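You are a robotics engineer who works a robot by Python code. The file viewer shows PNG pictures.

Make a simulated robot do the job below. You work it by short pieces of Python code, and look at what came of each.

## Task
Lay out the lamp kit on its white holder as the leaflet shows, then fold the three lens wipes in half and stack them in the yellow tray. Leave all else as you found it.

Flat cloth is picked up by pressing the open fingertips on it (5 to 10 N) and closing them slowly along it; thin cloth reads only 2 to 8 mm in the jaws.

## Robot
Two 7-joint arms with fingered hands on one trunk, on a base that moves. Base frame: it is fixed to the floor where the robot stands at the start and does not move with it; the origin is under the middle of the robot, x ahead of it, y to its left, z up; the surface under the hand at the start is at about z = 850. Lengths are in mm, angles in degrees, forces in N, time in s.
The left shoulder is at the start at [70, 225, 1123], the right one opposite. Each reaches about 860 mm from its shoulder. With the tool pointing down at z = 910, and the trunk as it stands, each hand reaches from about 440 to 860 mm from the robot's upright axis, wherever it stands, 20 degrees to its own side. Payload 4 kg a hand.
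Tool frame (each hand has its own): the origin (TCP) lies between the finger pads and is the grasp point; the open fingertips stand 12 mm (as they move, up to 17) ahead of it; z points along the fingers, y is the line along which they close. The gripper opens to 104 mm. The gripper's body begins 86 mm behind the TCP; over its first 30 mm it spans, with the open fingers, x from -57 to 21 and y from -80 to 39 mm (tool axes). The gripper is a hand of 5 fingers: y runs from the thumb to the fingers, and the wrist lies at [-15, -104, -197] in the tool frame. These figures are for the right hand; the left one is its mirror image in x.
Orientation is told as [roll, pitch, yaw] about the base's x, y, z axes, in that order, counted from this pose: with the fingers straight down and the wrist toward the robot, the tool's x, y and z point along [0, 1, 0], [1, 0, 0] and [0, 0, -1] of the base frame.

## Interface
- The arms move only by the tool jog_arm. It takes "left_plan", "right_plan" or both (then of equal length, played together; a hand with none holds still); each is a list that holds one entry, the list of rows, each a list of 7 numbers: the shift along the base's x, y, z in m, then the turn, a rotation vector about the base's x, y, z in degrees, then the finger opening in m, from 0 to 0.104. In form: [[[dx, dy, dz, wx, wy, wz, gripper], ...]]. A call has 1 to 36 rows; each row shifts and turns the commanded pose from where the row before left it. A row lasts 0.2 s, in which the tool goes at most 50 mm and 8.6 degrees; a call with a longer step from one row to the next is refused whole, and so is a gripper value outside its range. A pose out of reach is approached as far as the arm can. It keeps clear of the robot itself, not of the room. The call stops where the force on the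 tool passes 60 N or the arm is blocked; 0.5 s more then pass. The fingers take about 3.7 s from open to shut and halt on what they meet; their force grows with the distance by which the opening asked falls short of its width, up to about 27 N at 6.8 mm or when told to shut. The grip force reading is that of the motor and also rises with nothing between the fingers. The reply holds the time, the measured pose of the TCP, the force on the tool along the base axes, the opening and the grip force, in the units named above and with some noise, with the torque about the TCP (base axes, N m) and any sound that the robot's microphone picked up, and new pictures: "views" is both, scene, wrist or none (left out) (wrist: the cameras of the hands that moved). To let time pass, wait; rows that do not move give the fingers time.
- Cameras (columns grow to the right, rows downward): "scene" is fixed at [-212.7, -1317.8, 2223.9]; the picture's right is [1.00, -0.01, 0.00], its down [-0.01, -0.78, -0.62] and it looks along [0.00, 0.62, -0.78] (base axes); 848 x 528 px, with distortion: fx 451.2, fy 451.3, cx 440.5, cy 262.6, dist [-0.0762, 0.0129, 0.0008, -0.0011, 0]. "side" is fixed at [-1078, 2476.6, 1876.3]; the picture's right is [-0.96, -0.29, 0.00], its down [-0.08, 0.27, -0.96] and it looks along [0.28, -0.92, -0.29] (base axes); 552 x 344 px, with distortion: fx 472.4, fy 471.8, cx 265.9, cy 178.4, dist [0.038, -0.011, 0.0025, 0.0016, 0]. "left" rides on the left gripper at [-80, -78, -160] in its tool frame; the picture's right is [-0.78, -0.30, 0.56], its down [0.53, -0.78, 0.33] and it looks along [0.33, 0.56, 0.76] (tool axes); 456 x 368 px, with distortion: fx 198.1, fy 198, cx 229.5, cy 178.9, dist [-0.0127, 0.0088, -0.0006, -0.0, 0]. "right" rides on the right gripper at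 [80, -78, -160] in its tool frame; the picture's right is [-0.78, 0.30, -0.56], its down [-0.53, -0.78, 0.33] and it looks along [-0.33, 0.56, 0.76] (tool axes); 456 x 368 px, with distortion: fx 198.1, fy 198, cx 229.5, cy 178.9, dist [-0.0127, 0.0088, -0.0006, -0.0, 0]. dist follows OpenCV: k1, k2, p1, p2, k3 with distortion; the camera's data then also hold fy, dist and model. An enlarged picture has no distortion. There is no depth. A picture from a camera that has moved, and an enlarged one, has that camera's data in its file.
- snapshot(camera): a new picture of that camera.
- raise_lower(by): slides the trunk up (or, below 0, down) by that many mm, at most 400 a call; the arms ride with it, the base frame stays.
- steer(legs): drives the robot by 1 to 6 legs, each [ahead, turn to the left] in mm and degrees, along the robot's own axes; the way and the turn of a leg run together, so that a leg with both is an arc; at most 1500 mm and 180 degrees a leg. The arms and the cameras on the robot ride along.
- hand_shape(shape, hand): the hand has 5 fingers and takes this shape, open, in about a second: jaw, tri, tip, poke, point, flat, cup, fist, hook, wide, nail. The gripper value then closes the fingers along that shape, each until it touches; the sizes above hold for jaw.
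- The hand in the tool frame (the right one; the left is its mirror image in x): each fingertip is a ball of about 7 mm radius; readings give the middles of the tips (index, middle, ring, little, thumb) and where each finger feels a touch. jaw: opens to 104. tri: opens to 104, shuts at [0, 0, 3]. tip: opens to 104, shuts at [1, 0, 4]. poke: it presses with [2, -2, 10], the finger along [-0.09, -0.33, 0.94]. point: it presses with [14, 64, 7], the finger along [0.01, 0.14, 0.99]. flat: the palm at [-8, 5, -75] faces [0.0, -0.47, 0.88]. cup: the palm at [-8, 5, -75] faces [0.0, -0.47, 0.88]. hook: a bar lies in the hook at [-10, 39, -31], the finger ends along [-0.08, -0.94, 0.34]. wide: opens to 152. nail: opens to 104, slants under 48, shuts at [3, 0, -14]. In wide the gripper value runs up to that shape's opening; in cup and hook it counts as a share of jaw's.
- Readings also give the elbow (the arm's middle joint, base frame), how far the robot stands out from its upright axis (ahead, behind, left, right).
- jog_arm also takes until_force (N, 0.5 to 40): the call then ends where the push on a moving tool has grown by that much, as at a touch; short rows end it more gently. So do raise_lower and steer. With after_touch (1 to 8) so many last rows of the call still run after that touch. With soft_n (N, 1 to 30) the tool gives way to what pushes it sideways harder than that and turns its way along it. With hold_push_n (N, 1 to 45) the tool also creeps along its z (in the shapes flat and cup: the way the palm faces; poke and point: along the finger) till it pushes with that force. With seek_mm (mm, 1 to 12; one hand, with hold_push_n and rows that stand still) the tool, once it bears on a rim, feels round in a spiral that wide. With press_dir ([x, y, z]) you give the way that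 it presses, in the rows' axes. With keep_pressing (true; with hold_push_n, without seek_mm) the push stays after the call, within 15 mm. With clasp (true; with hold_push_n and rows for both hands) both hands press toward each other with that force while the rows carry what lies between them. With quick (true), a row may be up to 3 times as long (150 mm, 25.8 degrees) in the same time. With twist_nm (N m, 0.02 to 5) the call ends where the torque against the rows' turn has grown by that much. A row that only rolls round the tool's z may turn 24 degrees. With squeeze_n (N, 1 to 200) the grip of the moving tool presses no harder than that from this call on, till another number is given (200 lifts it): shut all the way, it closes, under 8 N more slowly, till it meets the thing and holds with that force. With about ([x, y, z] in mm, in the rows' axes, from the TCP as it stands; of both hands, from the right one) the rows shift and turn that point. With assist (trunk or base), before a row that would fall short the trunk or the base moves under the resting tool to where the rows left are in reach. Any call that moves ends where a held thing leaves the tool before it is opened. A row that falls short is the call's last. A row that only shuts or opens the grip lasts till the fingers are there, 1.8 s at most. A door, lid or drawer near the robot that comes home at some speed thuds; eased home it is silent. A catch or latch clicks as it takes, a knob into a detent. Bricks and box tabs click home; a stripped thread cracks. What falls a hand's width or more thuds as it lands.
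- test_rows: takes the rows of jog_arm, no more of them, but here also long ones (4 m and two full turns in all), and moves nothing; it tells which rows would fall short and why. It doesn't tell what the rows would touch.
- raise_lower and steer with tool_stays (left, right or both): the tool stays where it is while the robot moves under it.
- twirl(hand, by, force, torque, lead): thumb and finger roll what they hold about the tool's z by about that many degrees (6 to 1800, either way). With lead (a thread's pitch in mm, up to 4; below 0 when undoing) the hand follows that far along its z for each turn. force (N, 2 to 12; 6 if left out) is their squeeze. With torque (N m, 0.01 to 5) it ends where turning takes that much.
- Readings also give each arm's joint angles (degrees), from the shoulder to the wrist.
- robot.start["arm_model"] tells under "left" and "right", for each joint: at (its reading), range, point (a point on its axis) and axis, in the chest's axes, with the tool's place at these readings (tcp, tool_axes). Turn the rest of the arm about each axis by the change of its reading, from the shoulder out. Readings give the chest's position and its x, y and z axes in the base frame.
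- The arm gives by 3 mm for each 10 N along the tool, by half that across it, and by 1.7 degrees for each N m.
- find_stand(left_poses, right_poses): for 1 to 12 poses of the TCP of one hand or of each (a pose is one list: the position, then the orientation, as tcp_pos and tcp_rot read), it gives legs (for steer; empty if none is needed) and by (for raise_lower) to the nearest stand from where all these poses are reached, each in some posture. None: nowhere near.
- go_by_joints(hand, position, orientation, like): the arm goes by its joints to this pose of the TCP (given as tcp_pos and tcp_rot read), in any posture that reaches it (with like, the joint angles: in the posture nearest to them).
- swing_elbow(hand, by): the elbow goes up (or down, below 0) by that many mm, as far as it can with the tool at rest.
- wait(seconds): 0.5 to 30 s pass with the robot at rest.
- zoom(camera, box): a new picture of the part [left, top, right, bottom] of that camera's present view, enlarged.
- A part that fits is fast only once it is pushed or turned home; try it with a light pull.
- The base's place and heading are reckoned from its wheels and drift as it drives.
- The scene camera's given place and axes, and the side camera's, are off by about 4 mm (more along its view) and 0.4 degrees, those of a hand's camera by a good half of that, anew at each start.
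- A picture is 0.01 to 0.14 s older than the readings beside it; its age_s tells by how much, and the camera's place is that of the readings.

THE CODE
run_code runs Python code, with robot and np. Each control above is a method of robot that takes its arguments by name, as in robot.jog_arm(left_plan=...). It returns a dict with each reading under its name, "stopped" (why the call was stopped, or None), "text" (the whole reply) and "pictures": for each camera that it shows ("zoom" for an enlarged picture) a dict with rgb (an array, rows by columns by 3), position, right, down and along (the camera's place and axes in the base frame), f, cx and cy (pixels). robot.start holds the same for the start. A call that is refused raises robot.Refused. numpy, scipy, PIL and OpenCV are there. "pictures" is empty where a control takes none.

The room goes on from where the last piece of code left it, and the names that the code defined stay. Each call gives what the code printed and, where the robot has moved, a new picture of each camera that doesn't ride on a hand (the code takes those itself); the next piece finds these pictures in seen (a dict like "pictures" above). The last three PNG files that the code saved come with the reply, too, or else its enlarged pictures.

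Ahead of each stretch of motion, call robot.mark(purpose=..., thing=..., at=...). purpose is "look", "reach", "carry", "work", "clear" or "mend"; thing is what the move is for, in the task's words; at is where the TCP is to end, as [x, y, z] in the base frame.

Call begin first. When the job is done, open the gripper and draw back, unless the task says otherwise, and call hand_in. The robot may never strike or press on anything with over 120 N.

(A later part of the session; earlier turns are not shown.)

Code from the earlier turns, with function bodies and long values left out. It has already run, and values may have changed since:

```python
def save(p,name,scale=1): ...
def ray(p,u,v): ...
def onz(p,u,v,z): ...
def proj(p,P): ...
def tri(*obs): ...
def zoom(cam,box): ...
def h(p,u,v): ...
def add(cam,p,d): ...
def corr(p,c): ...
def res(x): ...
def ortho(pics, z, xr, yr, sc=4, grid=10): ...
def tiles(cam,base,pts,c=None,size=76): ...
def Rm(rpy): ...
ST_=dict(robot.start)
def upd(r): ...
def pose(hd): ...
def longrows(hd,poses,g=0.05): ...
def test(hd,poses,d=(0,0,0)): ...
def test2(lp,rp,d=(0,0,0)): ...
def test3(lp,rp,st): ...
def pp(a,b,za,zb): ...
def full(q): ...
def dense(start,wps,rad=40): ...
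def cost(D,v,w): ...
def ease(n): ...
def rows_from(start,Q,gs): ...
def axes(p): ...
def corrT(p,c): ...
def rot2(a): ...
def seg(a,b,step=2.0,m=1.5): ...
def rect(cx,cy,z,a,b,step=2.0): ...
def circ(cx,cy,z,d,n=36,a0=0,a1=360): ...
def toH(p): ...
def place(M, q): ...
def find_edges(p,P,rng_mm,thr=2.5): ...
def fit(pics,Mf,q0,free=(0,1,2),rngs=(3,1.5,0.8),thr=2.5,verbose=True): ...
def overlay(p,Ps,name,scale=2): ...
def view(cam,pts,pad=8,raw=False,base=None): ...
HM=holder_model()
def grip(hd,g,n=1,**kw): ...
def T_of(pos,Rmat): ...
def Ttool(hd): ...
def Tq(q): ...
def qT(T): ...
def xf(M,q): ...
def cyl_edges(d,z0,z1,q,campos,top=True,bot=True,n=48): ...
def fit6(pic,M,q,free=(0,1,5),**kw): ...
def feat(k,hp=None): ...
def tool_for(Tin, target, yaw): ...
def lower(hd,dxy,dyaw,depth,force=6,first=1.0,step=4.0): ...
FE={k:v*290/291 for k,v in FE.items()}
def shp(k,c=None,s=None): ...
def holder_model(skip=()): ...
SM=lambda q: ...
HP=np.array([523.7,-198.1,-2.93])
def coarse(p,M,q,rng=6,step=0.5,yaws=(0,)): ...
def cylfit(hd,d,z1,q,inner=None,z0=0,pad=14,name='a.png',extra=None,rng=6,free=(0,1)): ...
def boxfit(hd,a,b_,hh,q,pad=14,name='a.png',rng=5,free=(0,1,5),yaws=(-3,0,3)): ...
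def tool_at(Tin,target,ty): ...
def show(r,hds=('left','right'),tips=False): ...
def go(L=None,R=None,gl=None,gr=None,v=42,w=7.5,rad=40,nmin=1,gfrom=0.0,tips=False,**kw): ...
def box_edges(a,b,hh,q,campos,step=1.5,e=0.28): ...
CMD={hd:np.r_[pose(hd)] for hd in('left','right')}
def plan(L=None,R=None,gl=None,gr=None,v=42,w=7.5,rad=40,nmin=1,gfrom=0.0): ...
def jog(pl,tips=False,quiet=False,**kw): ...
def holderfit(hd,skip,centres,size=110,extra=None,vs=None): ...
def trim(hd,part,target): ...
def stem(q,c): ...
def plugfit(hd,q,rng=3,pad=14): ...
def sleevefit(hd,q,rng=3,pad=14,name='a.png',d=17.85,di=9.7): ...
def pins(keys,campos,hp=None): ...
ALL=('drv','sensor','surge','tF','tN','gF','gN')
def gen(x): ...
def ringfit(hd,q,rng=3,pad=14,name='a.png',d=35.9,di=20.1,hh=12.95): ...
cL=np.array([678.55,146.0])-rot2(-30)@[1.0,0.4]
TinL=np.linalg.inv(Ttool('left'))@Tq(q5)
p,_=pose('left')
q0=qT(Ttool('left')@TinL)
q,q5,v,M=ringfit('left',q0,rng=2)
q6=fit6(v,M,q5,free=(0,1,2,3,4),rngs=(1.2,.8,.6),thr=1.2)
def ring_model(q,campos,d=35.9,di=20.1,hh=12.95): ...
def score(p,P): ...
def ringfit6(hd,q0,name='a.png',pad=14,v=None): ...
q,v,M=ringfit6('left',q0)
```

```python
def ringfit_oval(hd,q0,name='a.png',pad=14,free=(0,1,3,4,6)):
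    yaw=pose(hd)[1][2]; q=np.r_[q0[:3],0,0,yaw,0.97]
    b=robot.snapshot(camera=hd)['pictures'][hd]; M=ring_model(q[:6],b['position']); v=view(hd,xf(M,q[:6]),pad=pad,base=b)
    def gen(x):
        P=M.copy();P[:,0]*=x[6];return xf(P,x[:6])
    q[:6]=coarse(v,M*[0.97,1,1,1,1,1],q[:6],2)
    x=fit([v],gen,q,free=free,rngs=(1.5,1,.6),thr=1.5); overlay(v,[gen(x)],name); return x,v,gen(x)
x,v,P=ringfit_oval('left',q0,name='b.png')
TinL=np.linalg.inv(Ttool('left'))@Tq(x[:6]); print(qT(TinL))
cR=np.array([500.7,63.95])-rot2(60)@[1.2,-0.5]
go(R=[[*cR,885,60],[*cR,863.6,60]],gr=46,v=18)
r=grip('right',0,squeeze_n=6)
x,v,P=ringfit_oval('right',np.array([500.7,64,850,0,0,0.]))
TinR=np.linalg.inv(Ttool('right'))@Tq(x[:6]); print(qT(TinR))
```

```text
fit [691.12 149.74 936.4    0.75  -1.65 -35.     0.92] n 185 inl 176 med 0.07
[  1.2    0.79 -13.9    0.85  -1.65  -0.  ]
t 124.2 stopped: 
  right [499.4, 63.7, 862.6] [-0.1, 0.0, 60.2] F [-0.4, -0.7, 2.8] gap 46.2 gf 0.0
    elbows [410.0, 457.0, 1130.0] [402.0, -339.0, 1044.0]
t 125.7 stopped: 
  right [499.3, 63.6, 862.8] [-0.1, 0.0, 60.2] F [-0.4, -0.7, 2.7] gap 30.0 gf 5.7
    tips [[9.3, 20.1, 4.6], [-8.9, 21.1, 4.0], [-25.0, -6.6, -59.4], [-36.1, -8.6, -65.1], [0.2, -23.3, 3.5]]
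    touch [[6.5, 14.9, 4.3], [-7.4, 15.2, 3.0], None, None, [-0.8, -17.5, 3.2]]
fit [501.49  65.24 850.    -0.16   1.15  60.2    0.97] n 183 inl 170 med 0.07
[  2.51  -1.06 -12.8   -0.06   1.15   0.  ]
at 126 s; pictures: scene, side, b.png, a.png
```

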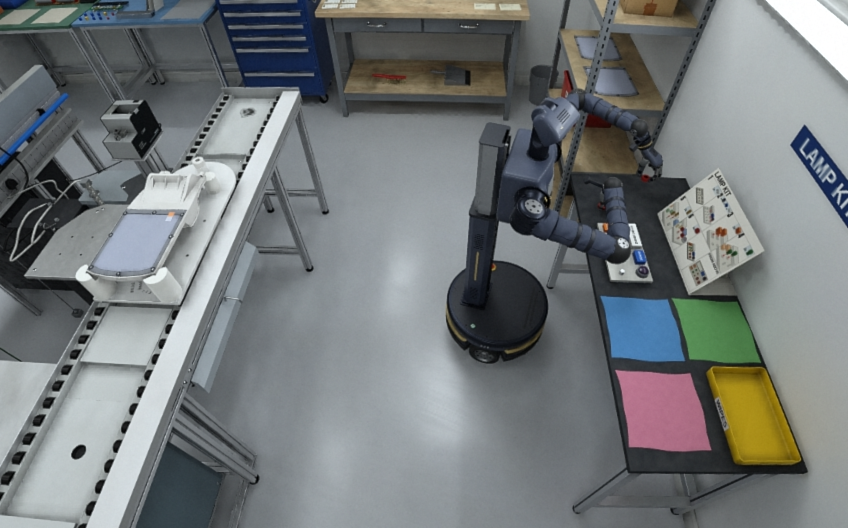

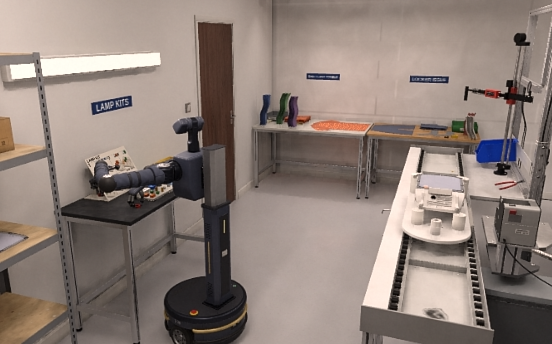

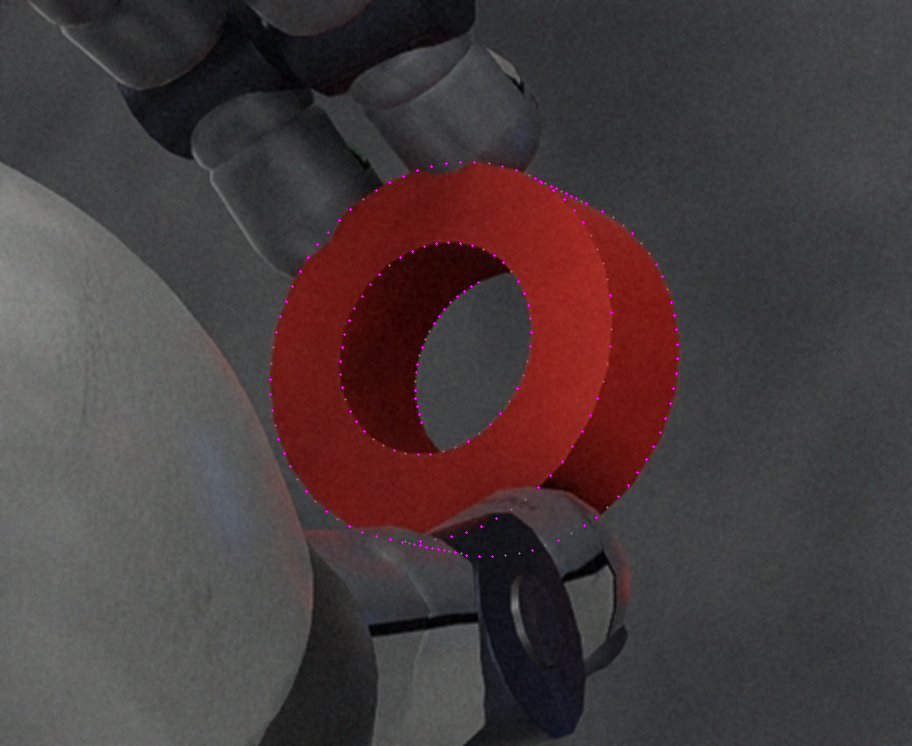

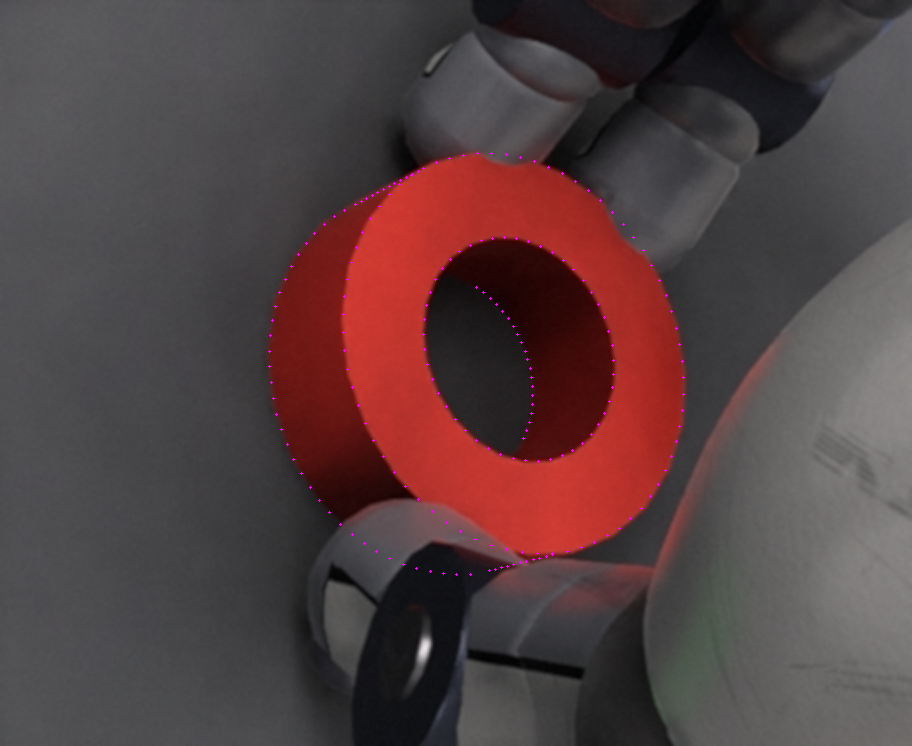

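```python
tg=tool_at(TinR,[*feat('rR',HP+[0,0.7,0]),895],12)
robot.mark(purpose='carry',thing='second red ring to its post',at=[tg[0],tg[1],885])
p,_=pose('right')
go(R=[[p[0],p[1],940,60],[tg[0],tg[1],940,tg[3]],tg],rad=22)
q0=qT(Ttool('right')@TinR); print('pred',q0)
x,v,P=ringfit_oval('right',q0,pad=22)
Pm=pins(('rL','rR'),v['position'])
hp,hp4,vs,Ms=holderfit('right',ALL,[(-35,-114),(-35,-80)],size=80,extra=Pm)
print(feat('rR',hp),feat('rR',hp4))
overlay(v,[P,place(Ms,hp)],'a.png'); overlay(vs[1],[P,place(Ms,hp)],'b.png')
```

```text
t 128.8 stopped: 
  right [480.4, -309.6, 907.4] [0.3, 0.3, 12.1] F [-1.9, 0.7, 1.7] gap 28.5 gf 6.2
    touch [[6.6, 15.2, 4.4], [-6.8, 15.0, 2.2], None, None, [-0.2, -15.5, 3.0]]
    elbows [410.0, 457.0, 1132.0] [168.0, -571.0, 1086.0]
pred [ 483.   -310.06  894.58    0.24    1.45   12.11]
fit [ 482.25 -310.    894.58    0.64    0.87   12.1     0.94] n 183 inl 173 med 0.07
fit [ 523.64 -197.91   -3.06] n 262 inl 212 med 0.14
fit [ 523.38 -197.79   -3.01    0.39] n 260 inl 207 med 0.13
[ 482.61 -309.88] [ 482.44 -309.8 ]
at 129 s; pictures: scene, side, a.png, b.png
```

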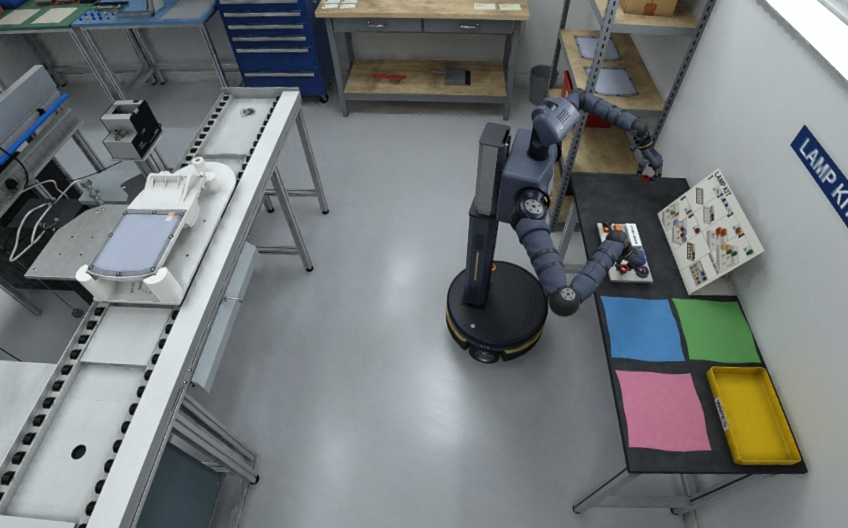

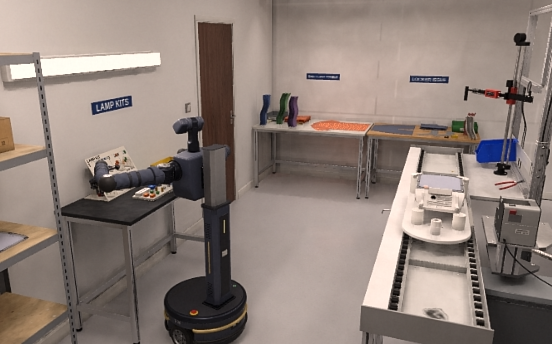

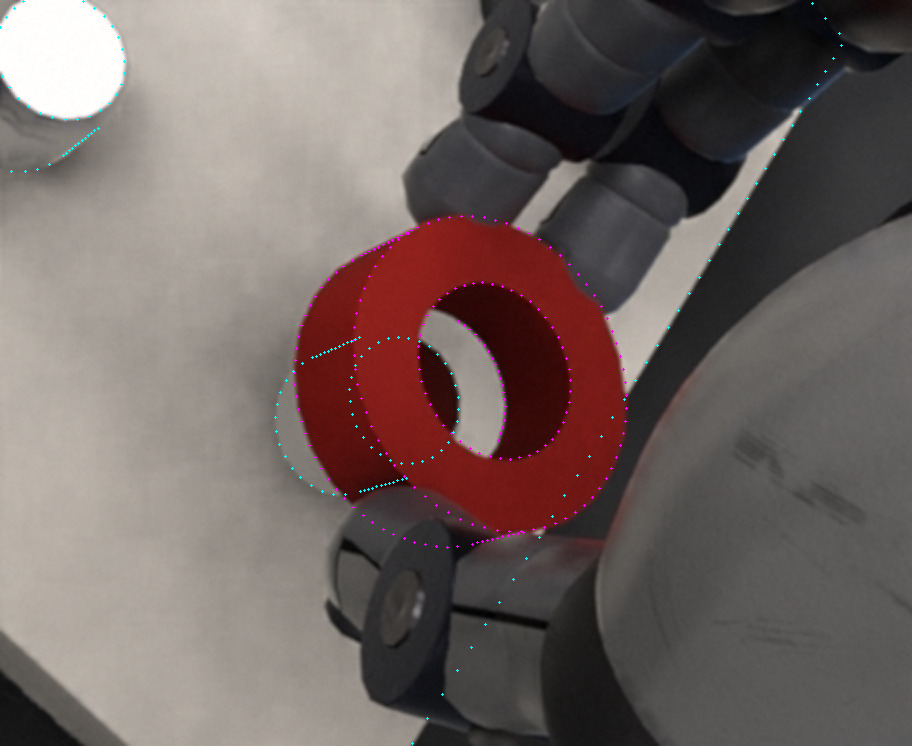

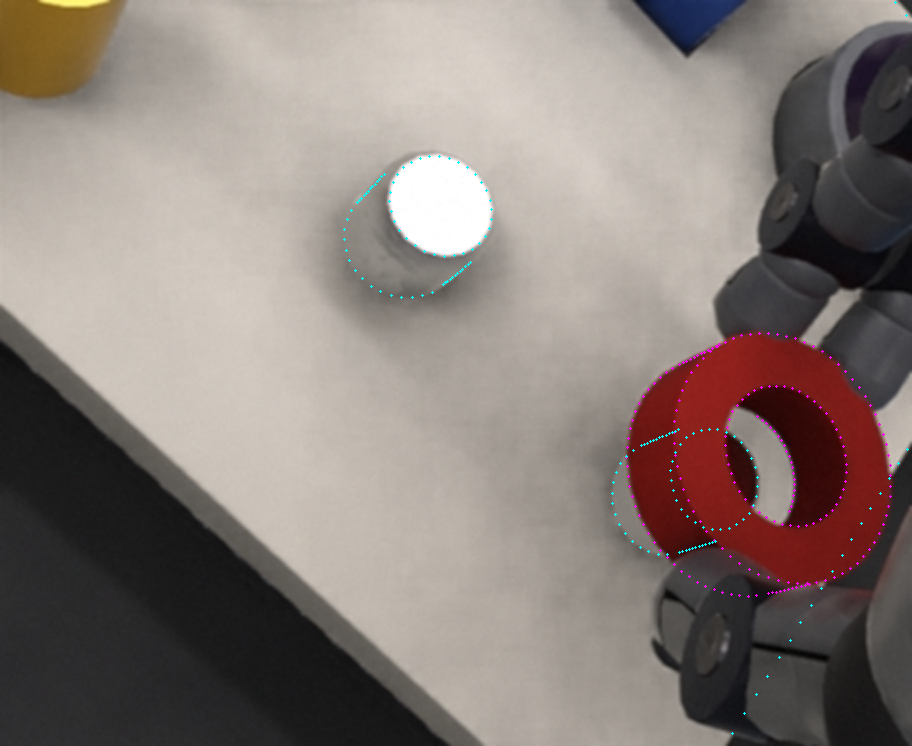

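```python
d=trim('right',x[:2]+[0.1,0],(feat('rR',hp)+feat('rR',hp4))/2); print(d,CMD['right'])
r=lower('right',d,0.0,CMD['right'][2]-885.0,first=2,force=5)
v=view('right',P,pad=25); save(v,'a.png',2)
```

```text
[ 0.23 -0.06] [ 480.29 -309.14  907.68    0.09    0.09   12.03]
t 130.6 stopped: 
  right [480.9, -309.6, 885.3] [0.3, 0.3, 12.1] F [0.7, 0.5, 0.3] gap 28.1 gf 6.0
    touch [[6.6, 14.6, 3.7], [-7.3, 15.4, 4.2], None, None, [-1.7, -17.7, 2.5]]
at 131 s; pictures: scene, side, a.png
```

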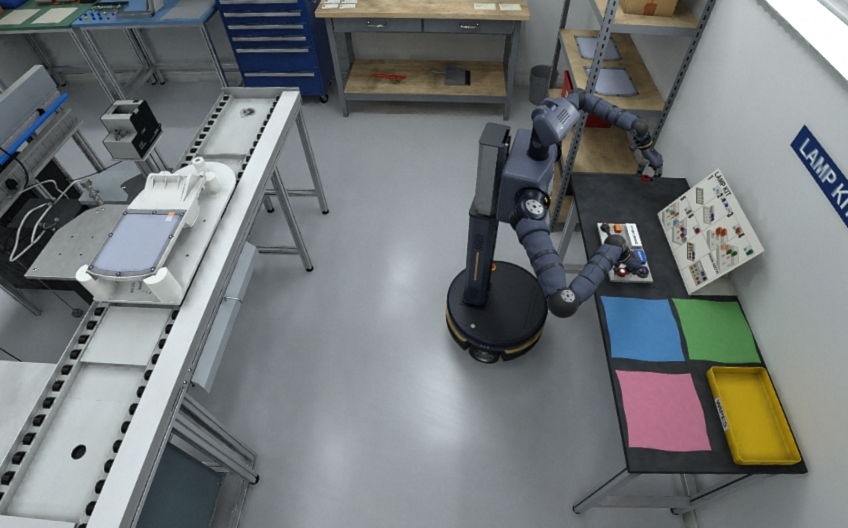

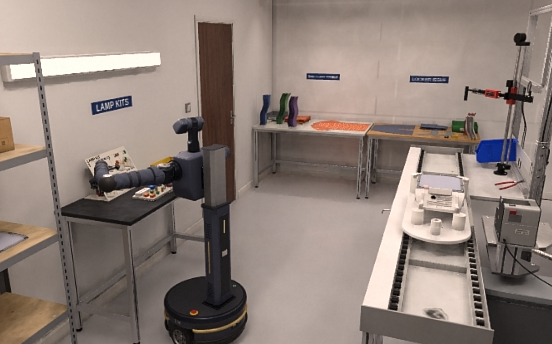

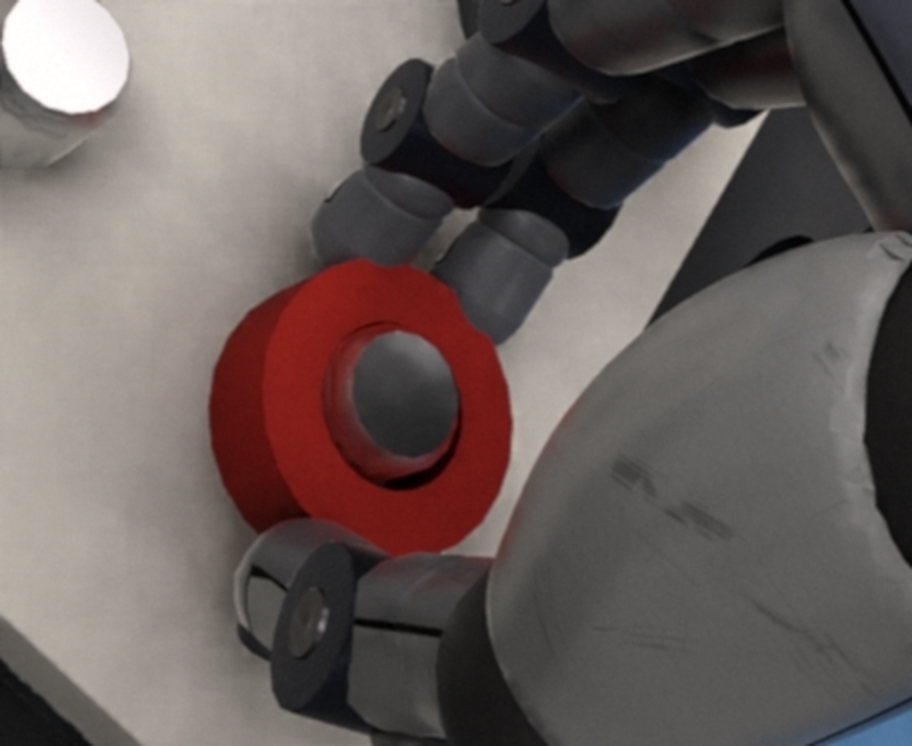

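```python
robot.mark(purpose='clear',thing='second red ring',at=[470,-530,985])
grip('right',45)
tg=tool_at(TinL,[*feat('rL',HP+[0.2,-0.2,0]),895],-14)
robot.mark(purpose='carry',thing='first red ring to its post',at=[tg[0],tg[1],886])
p,_=pose('right')
go(R=[[p[0],p[1],950,12],[470,-530,985,-8]],L=[[tg[0]+8,tg[1]+15,945,tg[3]],tg],rad=26)
q0=qT(Ttool('left')@TinL); print('pred',q0)
x,v,P=ringfit_oval('left',q0,pad=22)
Pm=pins(('rL',),v['position']); Pm=np.r_[Pm,circ(*FE['rR'],888.2,14.8,32)]
hp,hp4,vs,Ms=holderfit('left',ALL,[(-35,-58),(-35,-100)],size=90,extra=Pm)
print(feat('rL',hp),feat('rL',hp4))
overlay(v,[P,place(Ms,hp)],'a.png'); overlay(vs[1],[P,place(Ms,hp)],'b.png')
```

```text
t 132.1 stopped: 
  right [480.8, -309.4, 885.5] [0.3, 0.3, 12.1] F [0.8, 0.5, 0.4] gap 44.3 gf 0.0
    tips [[9.7, 29.8, 4.4], [-9.3, 29.1, 2.9], [-24.4, -7.1, -56.1], [-36.2, -7.8, -63.8], [0.5, -31.3, 3.1]]
t 135.4 stopped: 
  left [484.7, -255.8, 908.3] [0.2, 0.0, -14.1] F [1.1, 1.3, -0.1] gap 24.9 gf 7.2
    touch [[-7.6, 14.0, 3.2], [7.5, 14.4, 3.8], None, None, [0.1, -17.2, 2.7]]
  right [470.1, -530.5, 985.1] [0.2, 0.2, -8.1] F [-0.6, 2.4, -0.7] gap 44.5 gf 0.1
    elbows [540.0, 52.0, 1143.0] [66.0, -580.0, 1117.0]
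pred [ 486.07 -255.28  894.4     1.05   -1.65  -14.11]
fit [ 486.03 -255.31  894.4     1.46   -0.37  -14.1     0.91] n 180 inl 168 med 0.07
fit [ 523.47 -198.28   -2.86] n 217 inl 166 med 0.1
fit [ 523.75 -198.3    -2.87   -0.48] n 222 inl 169 med 0.11
[ 485.63 -254.46] [ 485.89 -254.48]
at 135 s; pictures: scene, side, a.png, b.png
```

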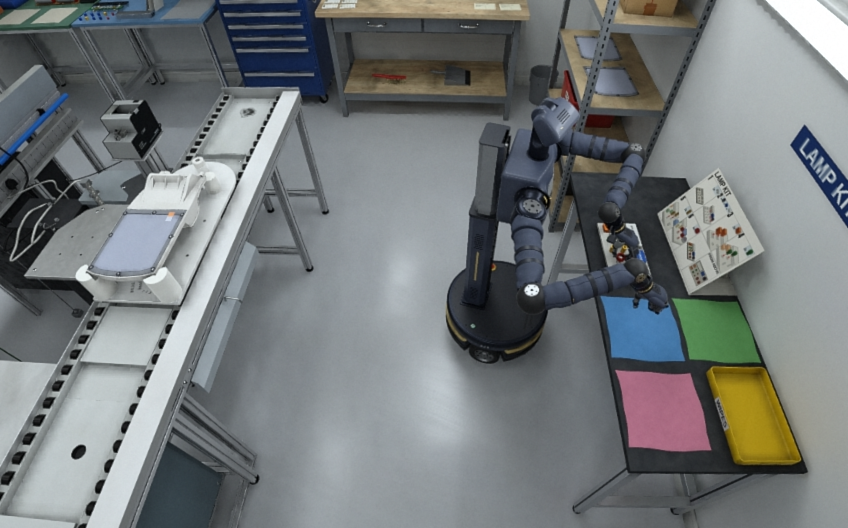

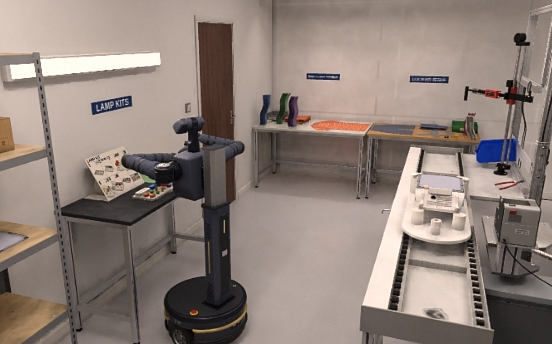

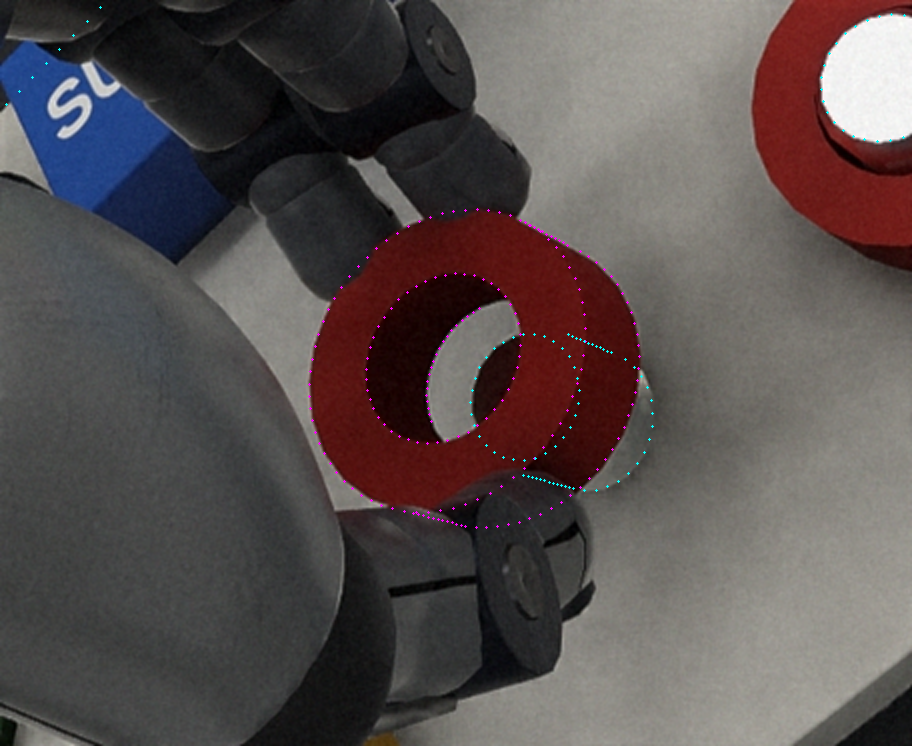

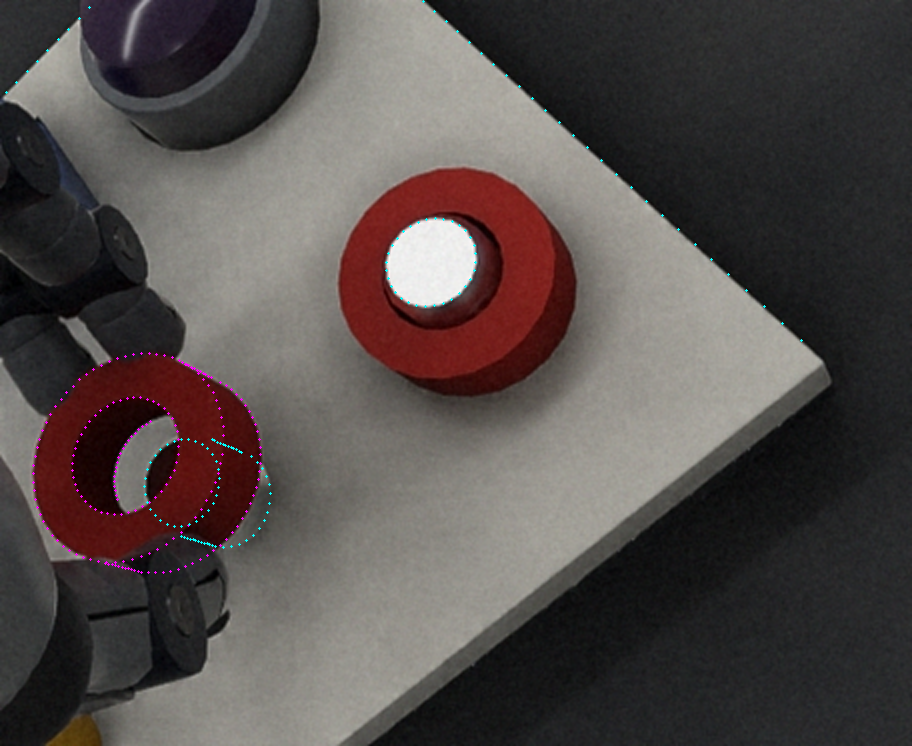

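```python
d=trim('left',x[:2]+[0,-0.1],(feat('rL',hp)+feat('rL',hp4))/2); print(d,CMD['left'])
r=lower('left',d,0.0,CMD['left'][2]-885.3,first=2,force=5)
v=view('left',P,pad=25); save(v,'a.png',2)
```

```text
[-0.25  0.62] [ 484.65 -255.18  908.72    0.06    0.    -14.03]
t 137.2 stopped: 
  left [484.5, -255.2, 885.7] [0.2, 0.0, -14.2] F [0.6, 1.8, 0.9] gap 25.7 gf 7.1
    touch [[-7.5, 14.7, 4.9], [7.3, 14.9, 3.7], None, None, [0.0, -17.8, 3.4]]
at 137 s; pictures: scene, side, a.png
```

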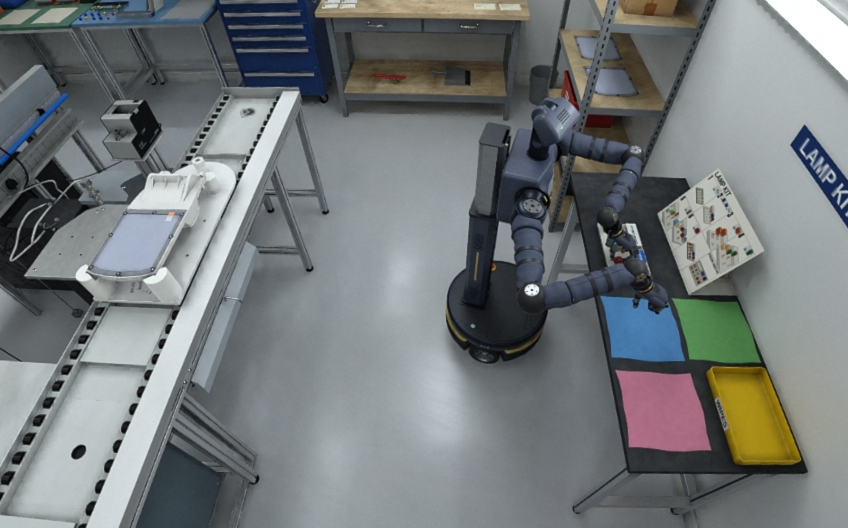

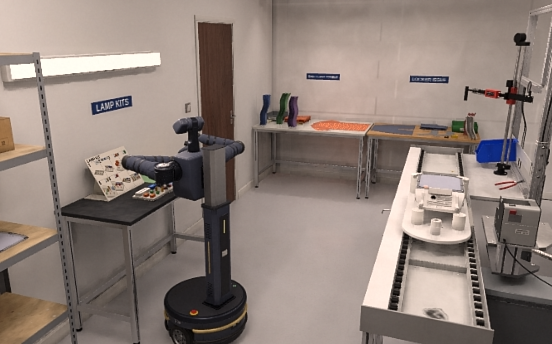

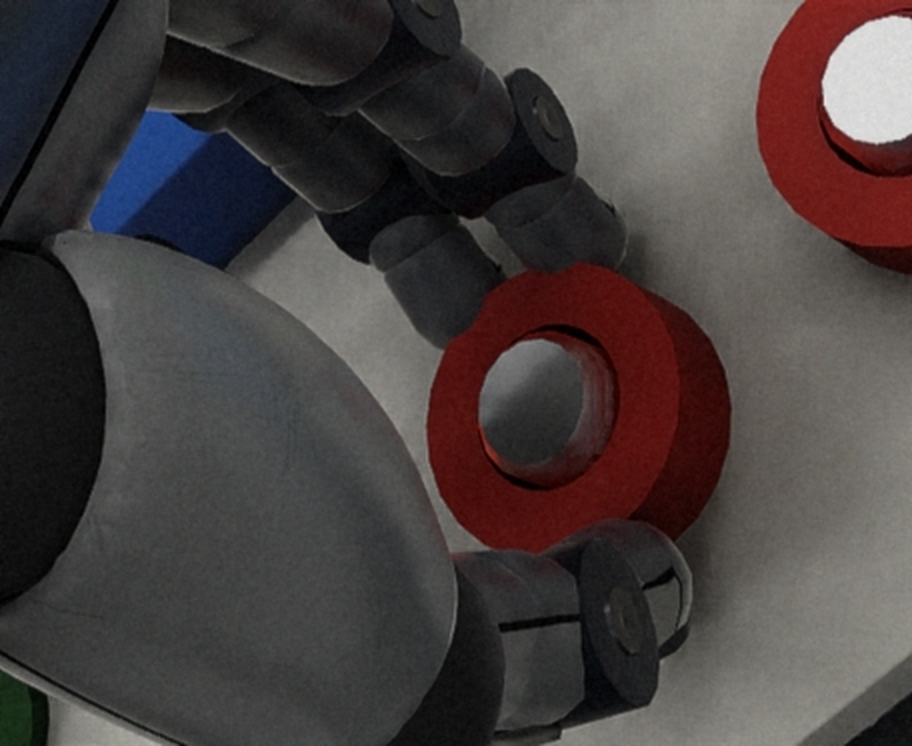

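```python
Tp=[[660,-700,850],[880,-700,890],[660,-1020,850],[880,-1020,890]]
ts=view('scene',Tp,pad=3); save(ts,'a.png',1.5)
tr=view('right',Tp,pad=3); save(tr,'b.png',2)
def pair(c,yaw,z,half=97,dy=12,du=0):
    c=np.array(c,float)+rot2(yaw)@[du,0]; e=rot2(yaw)@[0,half]
    return [*(c+e),z,yaw-dy],[*(c-e),z,yaw+dy]
W={'blue':((505,-532),-4.2),'green':((775,-545),-4.3),'pink':((490,-827),-4.0)}
TC=(770,-860)
def seq(n):
    c,y=W[n]; S=[pair(c,y,900),pair(c,y,863),pair(c,y,940,du=10),pair(c,y,1030,du=20),pair(TC,-3,1030,du=-150),pair(TC,-3,930,du=20),pair(TC,-3,870,du=52),pair(TC,-3,960,du=45)]
    return [s[0] for s in S],[s[1] for s in S]
for st in [(100,-680,-3,0),(80,-670,-3,0),(90,-640,-10,0),(100,-690,-3,80)]:
    print(st)
    for n in W: print('  ',n,test3(*seq(n),st))
```

```text
(100, -680, -3, 0)
   blue left hand would fall short: row 1, 2, 3, 4, 5 (row 1: joint 4 at its end (1 is at the shoulder); short by 335.0 mm and 1.0 degrees | right hand would fall short: row 1, 2, 3, 4, 5 (row 1: joint 4 at its end (1 is at the shoulder); short by 295.0 mm and 9.0 degree
   green every row is in reach
   pink left hand would fall short: row 1, 2, 3, 4, 5 (row 1: joint 4 at its end (1 is at the shoulder); short by 56.0 mm and 0.0 degrees; | right hand would fall short: row 1, 2, 3, 4 (row 1: joint 4 at its end (1 is at the shoulder); short by 94.0 mm and 6.0 degrees; a
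(80, -670, -3, 0)
   blue left hand would fall short: row 1, 2, 3, 4, 5 (row 1: joint 4 at its end (1 is at the shoulder); short by 319.0 mm and 1.0 degrees | right hand would fall short: row 1, 2, 3, 4, 5 (row 1: the arm would meet the other arm; short by 137.0 mm and 4.0 degrees; anothe
   green every row is in reach
   pink left hand would fall short: row 1, 2, 3, 4 (row 1: joint 4 at its end (1 is at the shoulder); short by 40.0 mm and 0.0 degrees; an | right hand would fall short: row 1, 2, 3 (row 1: joint 4 at its end (1 is at the shoulder); short by 46.0 mm and 3.0 degrees; anot
(90, -640, -10, 0)
   blue left hand would fall short: row 1, 2, 3, 4, 5 (row 1: joint 4 at its end (1 is at the shoulder); short by 345.0 mm and 5.0 degrees | right hand would fall short: row 1, 2, 3, 4, 5 (row 1: the arm would meet the other arm; short by 161.0 mm and 7.0 degrees; anothe
   green right hand would fall short: row 1, 2, 3, 4 (row 1: the arm would meet the robot's body; short by 11.0 mm and 0.0 degrees; another
   pink left hand would fall short: row 1, 2, 3, 4, 5 (row 1: joint 4 at its end (1 is at the shoulder); short by 52.0 mm and 2.0 degrees;
(100, -690, -3, 80)
   blue left hand would fall short: row 1, 2, 3, 4, 5 (row 1: joint 4 at its end (1 is at the shoulder); short by 340.0 mm and 1.0 degrees | right hand would fall short: row 1, 2, 3, 4, 5 (row 1: the arm would meet the other arm; short by 150.0 mm and 4.0 degrees; anothe
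   green every row is in reach
   pink left hand would fall short: row 1, 2, 3, 4, 5 (row 1: joint 4 at its end (1 is at the shoulder); short by 49.0 mm and 0.0 degrees; | right hand would fall short: row 1, 3, 4 (row 1: joint 4 at its end (1 is at the shoulder); short by 89.0 mm and 4.0 degrees; anot
at 137 s; pictures: scene, side, a.png, b.png
```

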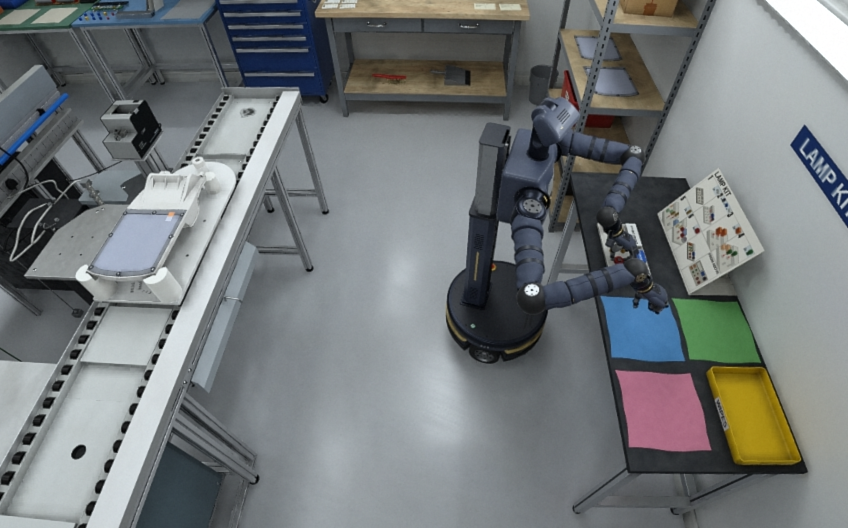

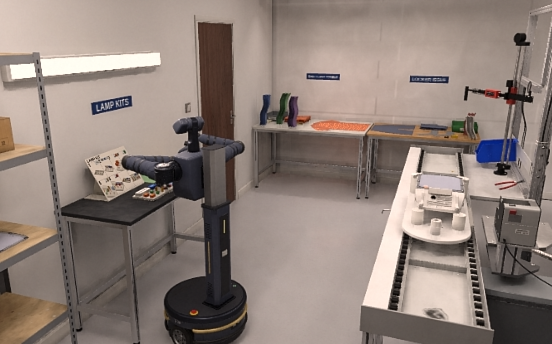

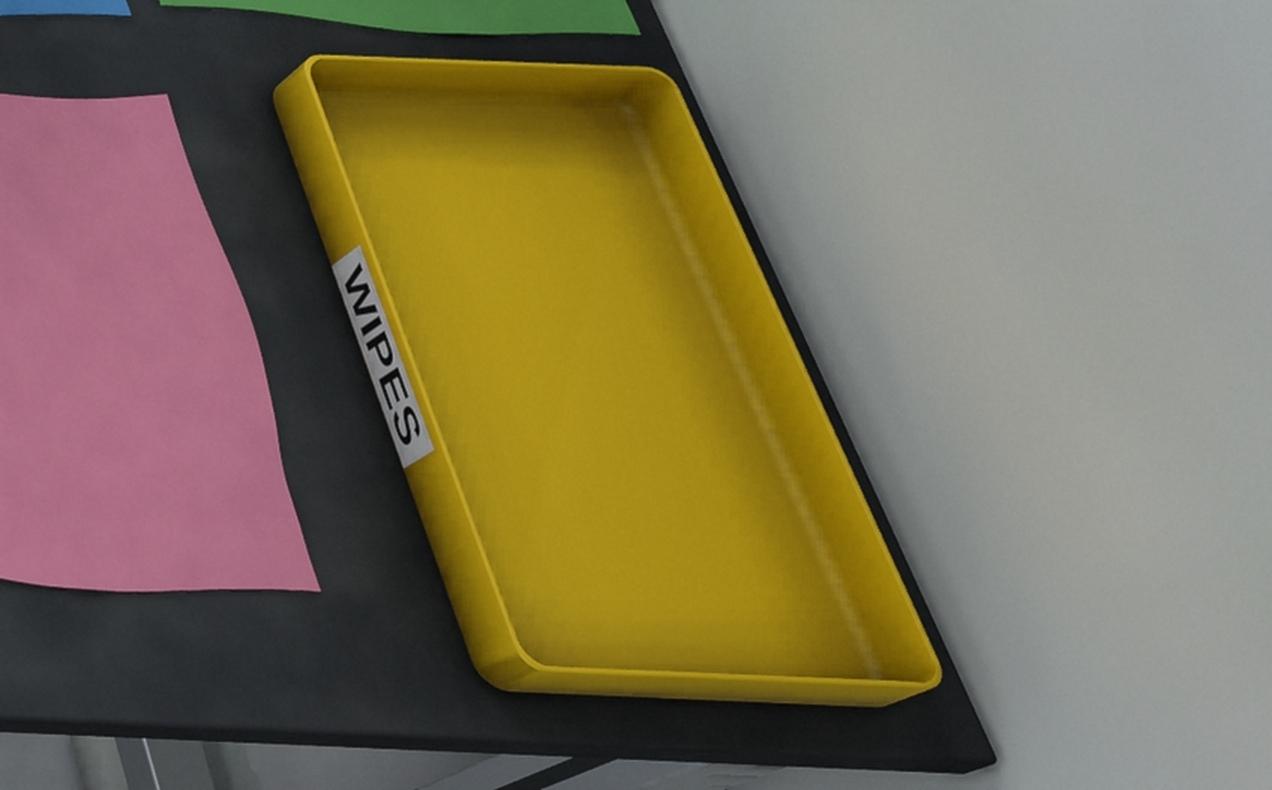

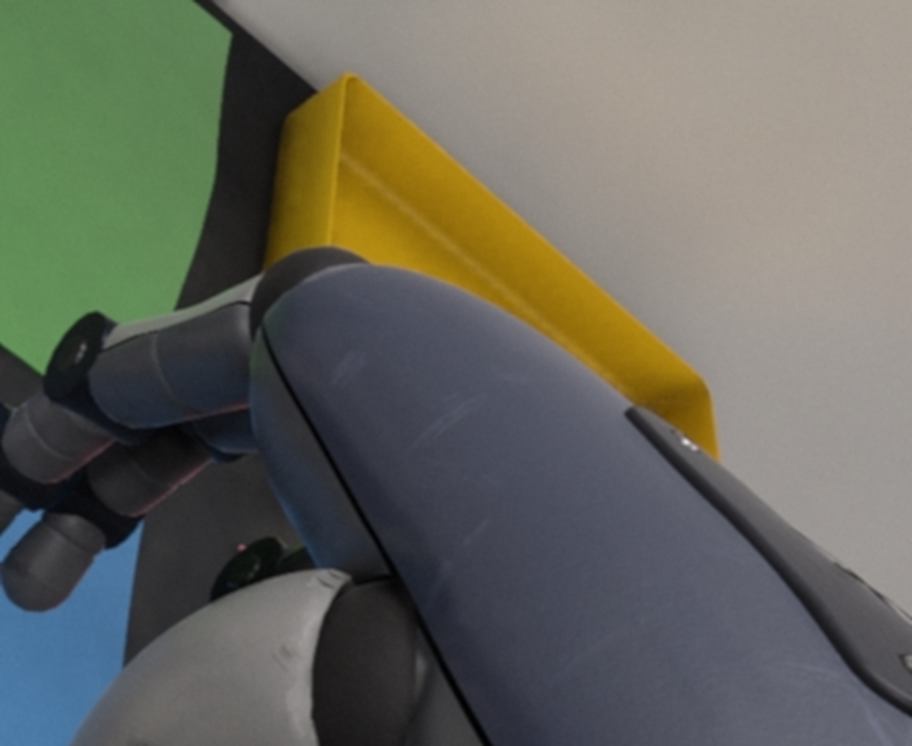

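```python
def stand():
    a=ST_['chest axes'][0]; return ST_['chest position'][0],ST_['chest position'][1],np.degrees(np.arctan2(a[1],a[0]))
def test3(lp,rp,st,maxlen=110):
    dx,dy,th,dz=st; cx,cy,cth=stand(); Rz=Rm([0,0,cth-th])
    def f(poses):
        o=[]
        for q in poses:
            p=Rz@np.array([q[0]-dx,q[1]-dy,q[2]-dz])+[cx,cy,0]; o.append([*p,q[3]-th+cth] if len(q)==4 else [*p,q[3],q[4],q[5]-th+cth])
        return o
    n=max(len(lp),len(rp)); lp=lp+[lp[-1]]*(n-len(lp)); rp=rp+[rp[-1]]*(n-len(rp))
    t=robot.test_rows(left_plan=longrows('left',f(lp),0.02),right_plan=longrows('right',f(rp),0.02))['text']
    return ' | '.join(l[:maxlen+25] for l in t.split('\n') if 'fingertips' not in l)
def tray_model(x):
    a,b,z=x[3],x[4],x[5]; M=[]
    for s_ in(1,-1):
        M+=[np.array([s_*a/2,t*b/2,z,0,1,0]) for t in np.linspace(-.88,.88,50)]+[np.array([t*a/2,s_*b/2,z,1,0,0]) for t in np.linspace(-.8,.8,30)]
    return place(np.array(M),x[:3])
for z in(885,890,895):
    pts=[(313,56),(676,68),(946,688),(522,673)]
    P=np.array([onz(ts,u/1.5,v/1.5,z) for u,v in pts]); print(z,P[:,:2].round(),'  rightcam',onz(*h(tr,348,70),z).round())
def seq(n):
    c,y=W[n]; S=[pair((650,-680),-3,1000),pair(c,y,900),pair(c,y,863),pair(c,y,940,du=10),pair(c,y,1030,du=20),pair(TC,-3,1030,du=-150),pair(TC,-3,930,du=20),pair(TC,-3,870,du=52),pair(TC,-3,960,du=45)]
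    return [s[0] for s in S],[s[1] for s in S]
for st in [(100,-680,-3,0),(80,-670,-3,0),(90,-640,-10,0),(100,-690,-3,80)]:
    print(st)
    for n in W: print('  ',n,test3(*seq(n),st))
```

```text
885 [[  688.  -706.]
 [  875.  -714.]
 [  854. -1014.]
 [  665. -1006.]]   rightcam [ 875. -726.  885.]
890 [[  685.  -708.]
 [  871.  -716.]
 [  850. -1015.]
 [  662. -1007.]]   rightcam [ 866. -721.  890.]
895 [[  682.  -710.]
 [  867.  -719.]
 [  846. -1016.]
 [  658. -1008.]]   rightcam [ 857. -715.  895.]
(100, -680, -3, 0)
   blue every row is in reach
   green every row is in reach
   pink right hand would fall short: row 2, 4 (row 2: joint 4 at its end (1 is at the shoulder); short by 13.0 mm and 0.0 degrees; another post
(80, -670, -3, 0)
   blue every row is in reach
   green every row is in reach
   pink every row is in reach
(90, -640, -10, 0)
   blue left hand would fall short: row 2, 3, 4 (row 2: joint 4 at its end (1 is at the shoulder); short by 28.0 mm and 0.0 degrees; another po
   green every row is in reach
   pink every row is in reach
(100, -690, -3, 80)
   blue every row is in reach
   green every row is in reach
   pink every row is in reach
at 137 s; pictures: scene, side
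```

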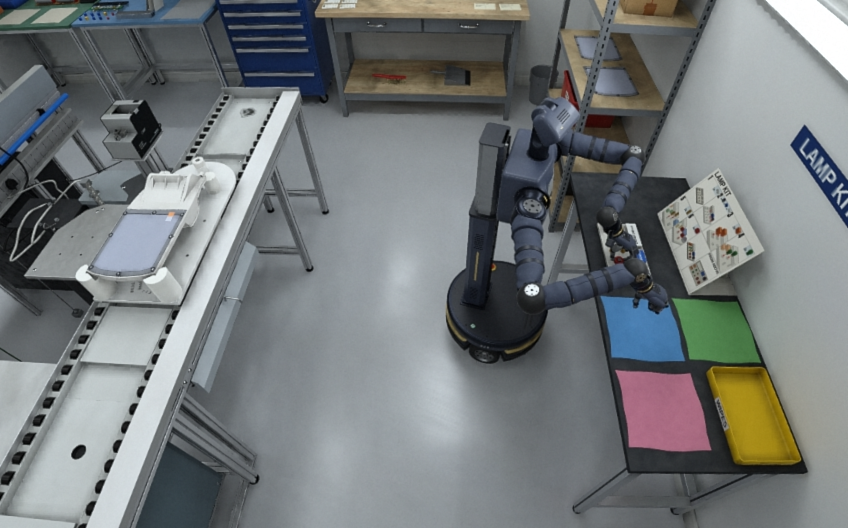

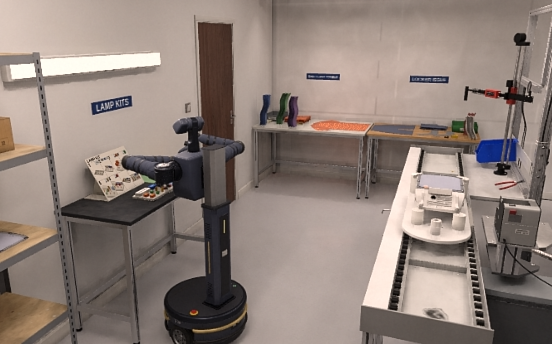

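```python
robot.mark(purpose='clear',thing='first red ring',at=[505,-205,995])
grip('left',45)
p,_=pose('left')
go(L=[[p[0],p[1],945,-14],[505,-205,995,-28]],rad=25)
b=robot.snapshot(camera='left')['pictures']['left']; save(b,'a.png',2)
save(view('side',place(HM,HP),pad=4),'b.png',2)
save(view('scene',place(HM,HP),pad=4),'c.png',1.3)
for st in [(72,-675,-3,0),(88,-675,-3,0),(80,-685,-3,0),(80,-675,-4.5,0),(80,-675,-1.5,0)]:
    print(st,[test3(*seq(n),st,70) for n in W])
```

```text
t 138.7 stopped: 
  left [484.5, -254.7, 885.1] [0.2, 0.0, -14.2] F [0.7, 1.0, 0.2] gap 45.0 gf 0.0
    tips [[-8.8, 29.6, 4.0], [9.2, 28.9, 4.2], [24.7, -5.5, -57.0], [37.6, -7.5, -63.0], [-0.1, -30.3, 3.2]]
t 140.3 stopped: 
  left [505.1, -204.9, 995.3] [0.0, -0.3, -28.0] F [2.5, 1.5, 0.6] gap 45.0 gf 0.1
    elbows [556.0, 136.0, 1187.0] [66.0, -580.0, 1118.0]
(72, -675, -3, 0) ['every row is in reach', 'every row is in reach', 'every row is in reach']
(88, -675, -3, 0) ['every row is in reach', 'every row is in reach', 'every row is in reach']
(80, -685, -3, 0) ['every row is in reach', 'every row is in reach', 'every row is in reach']
(80, -675, -4.5, 0) ['every row is in reach', 'every row is in reach', 'every row is in reach']
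(80, -675, -1.5, 0) ['every row is in reach', 'every row is in reach', 'every row is in reach']
at 140 s; pictures: scene, side, a.png, b.png, c.png
```

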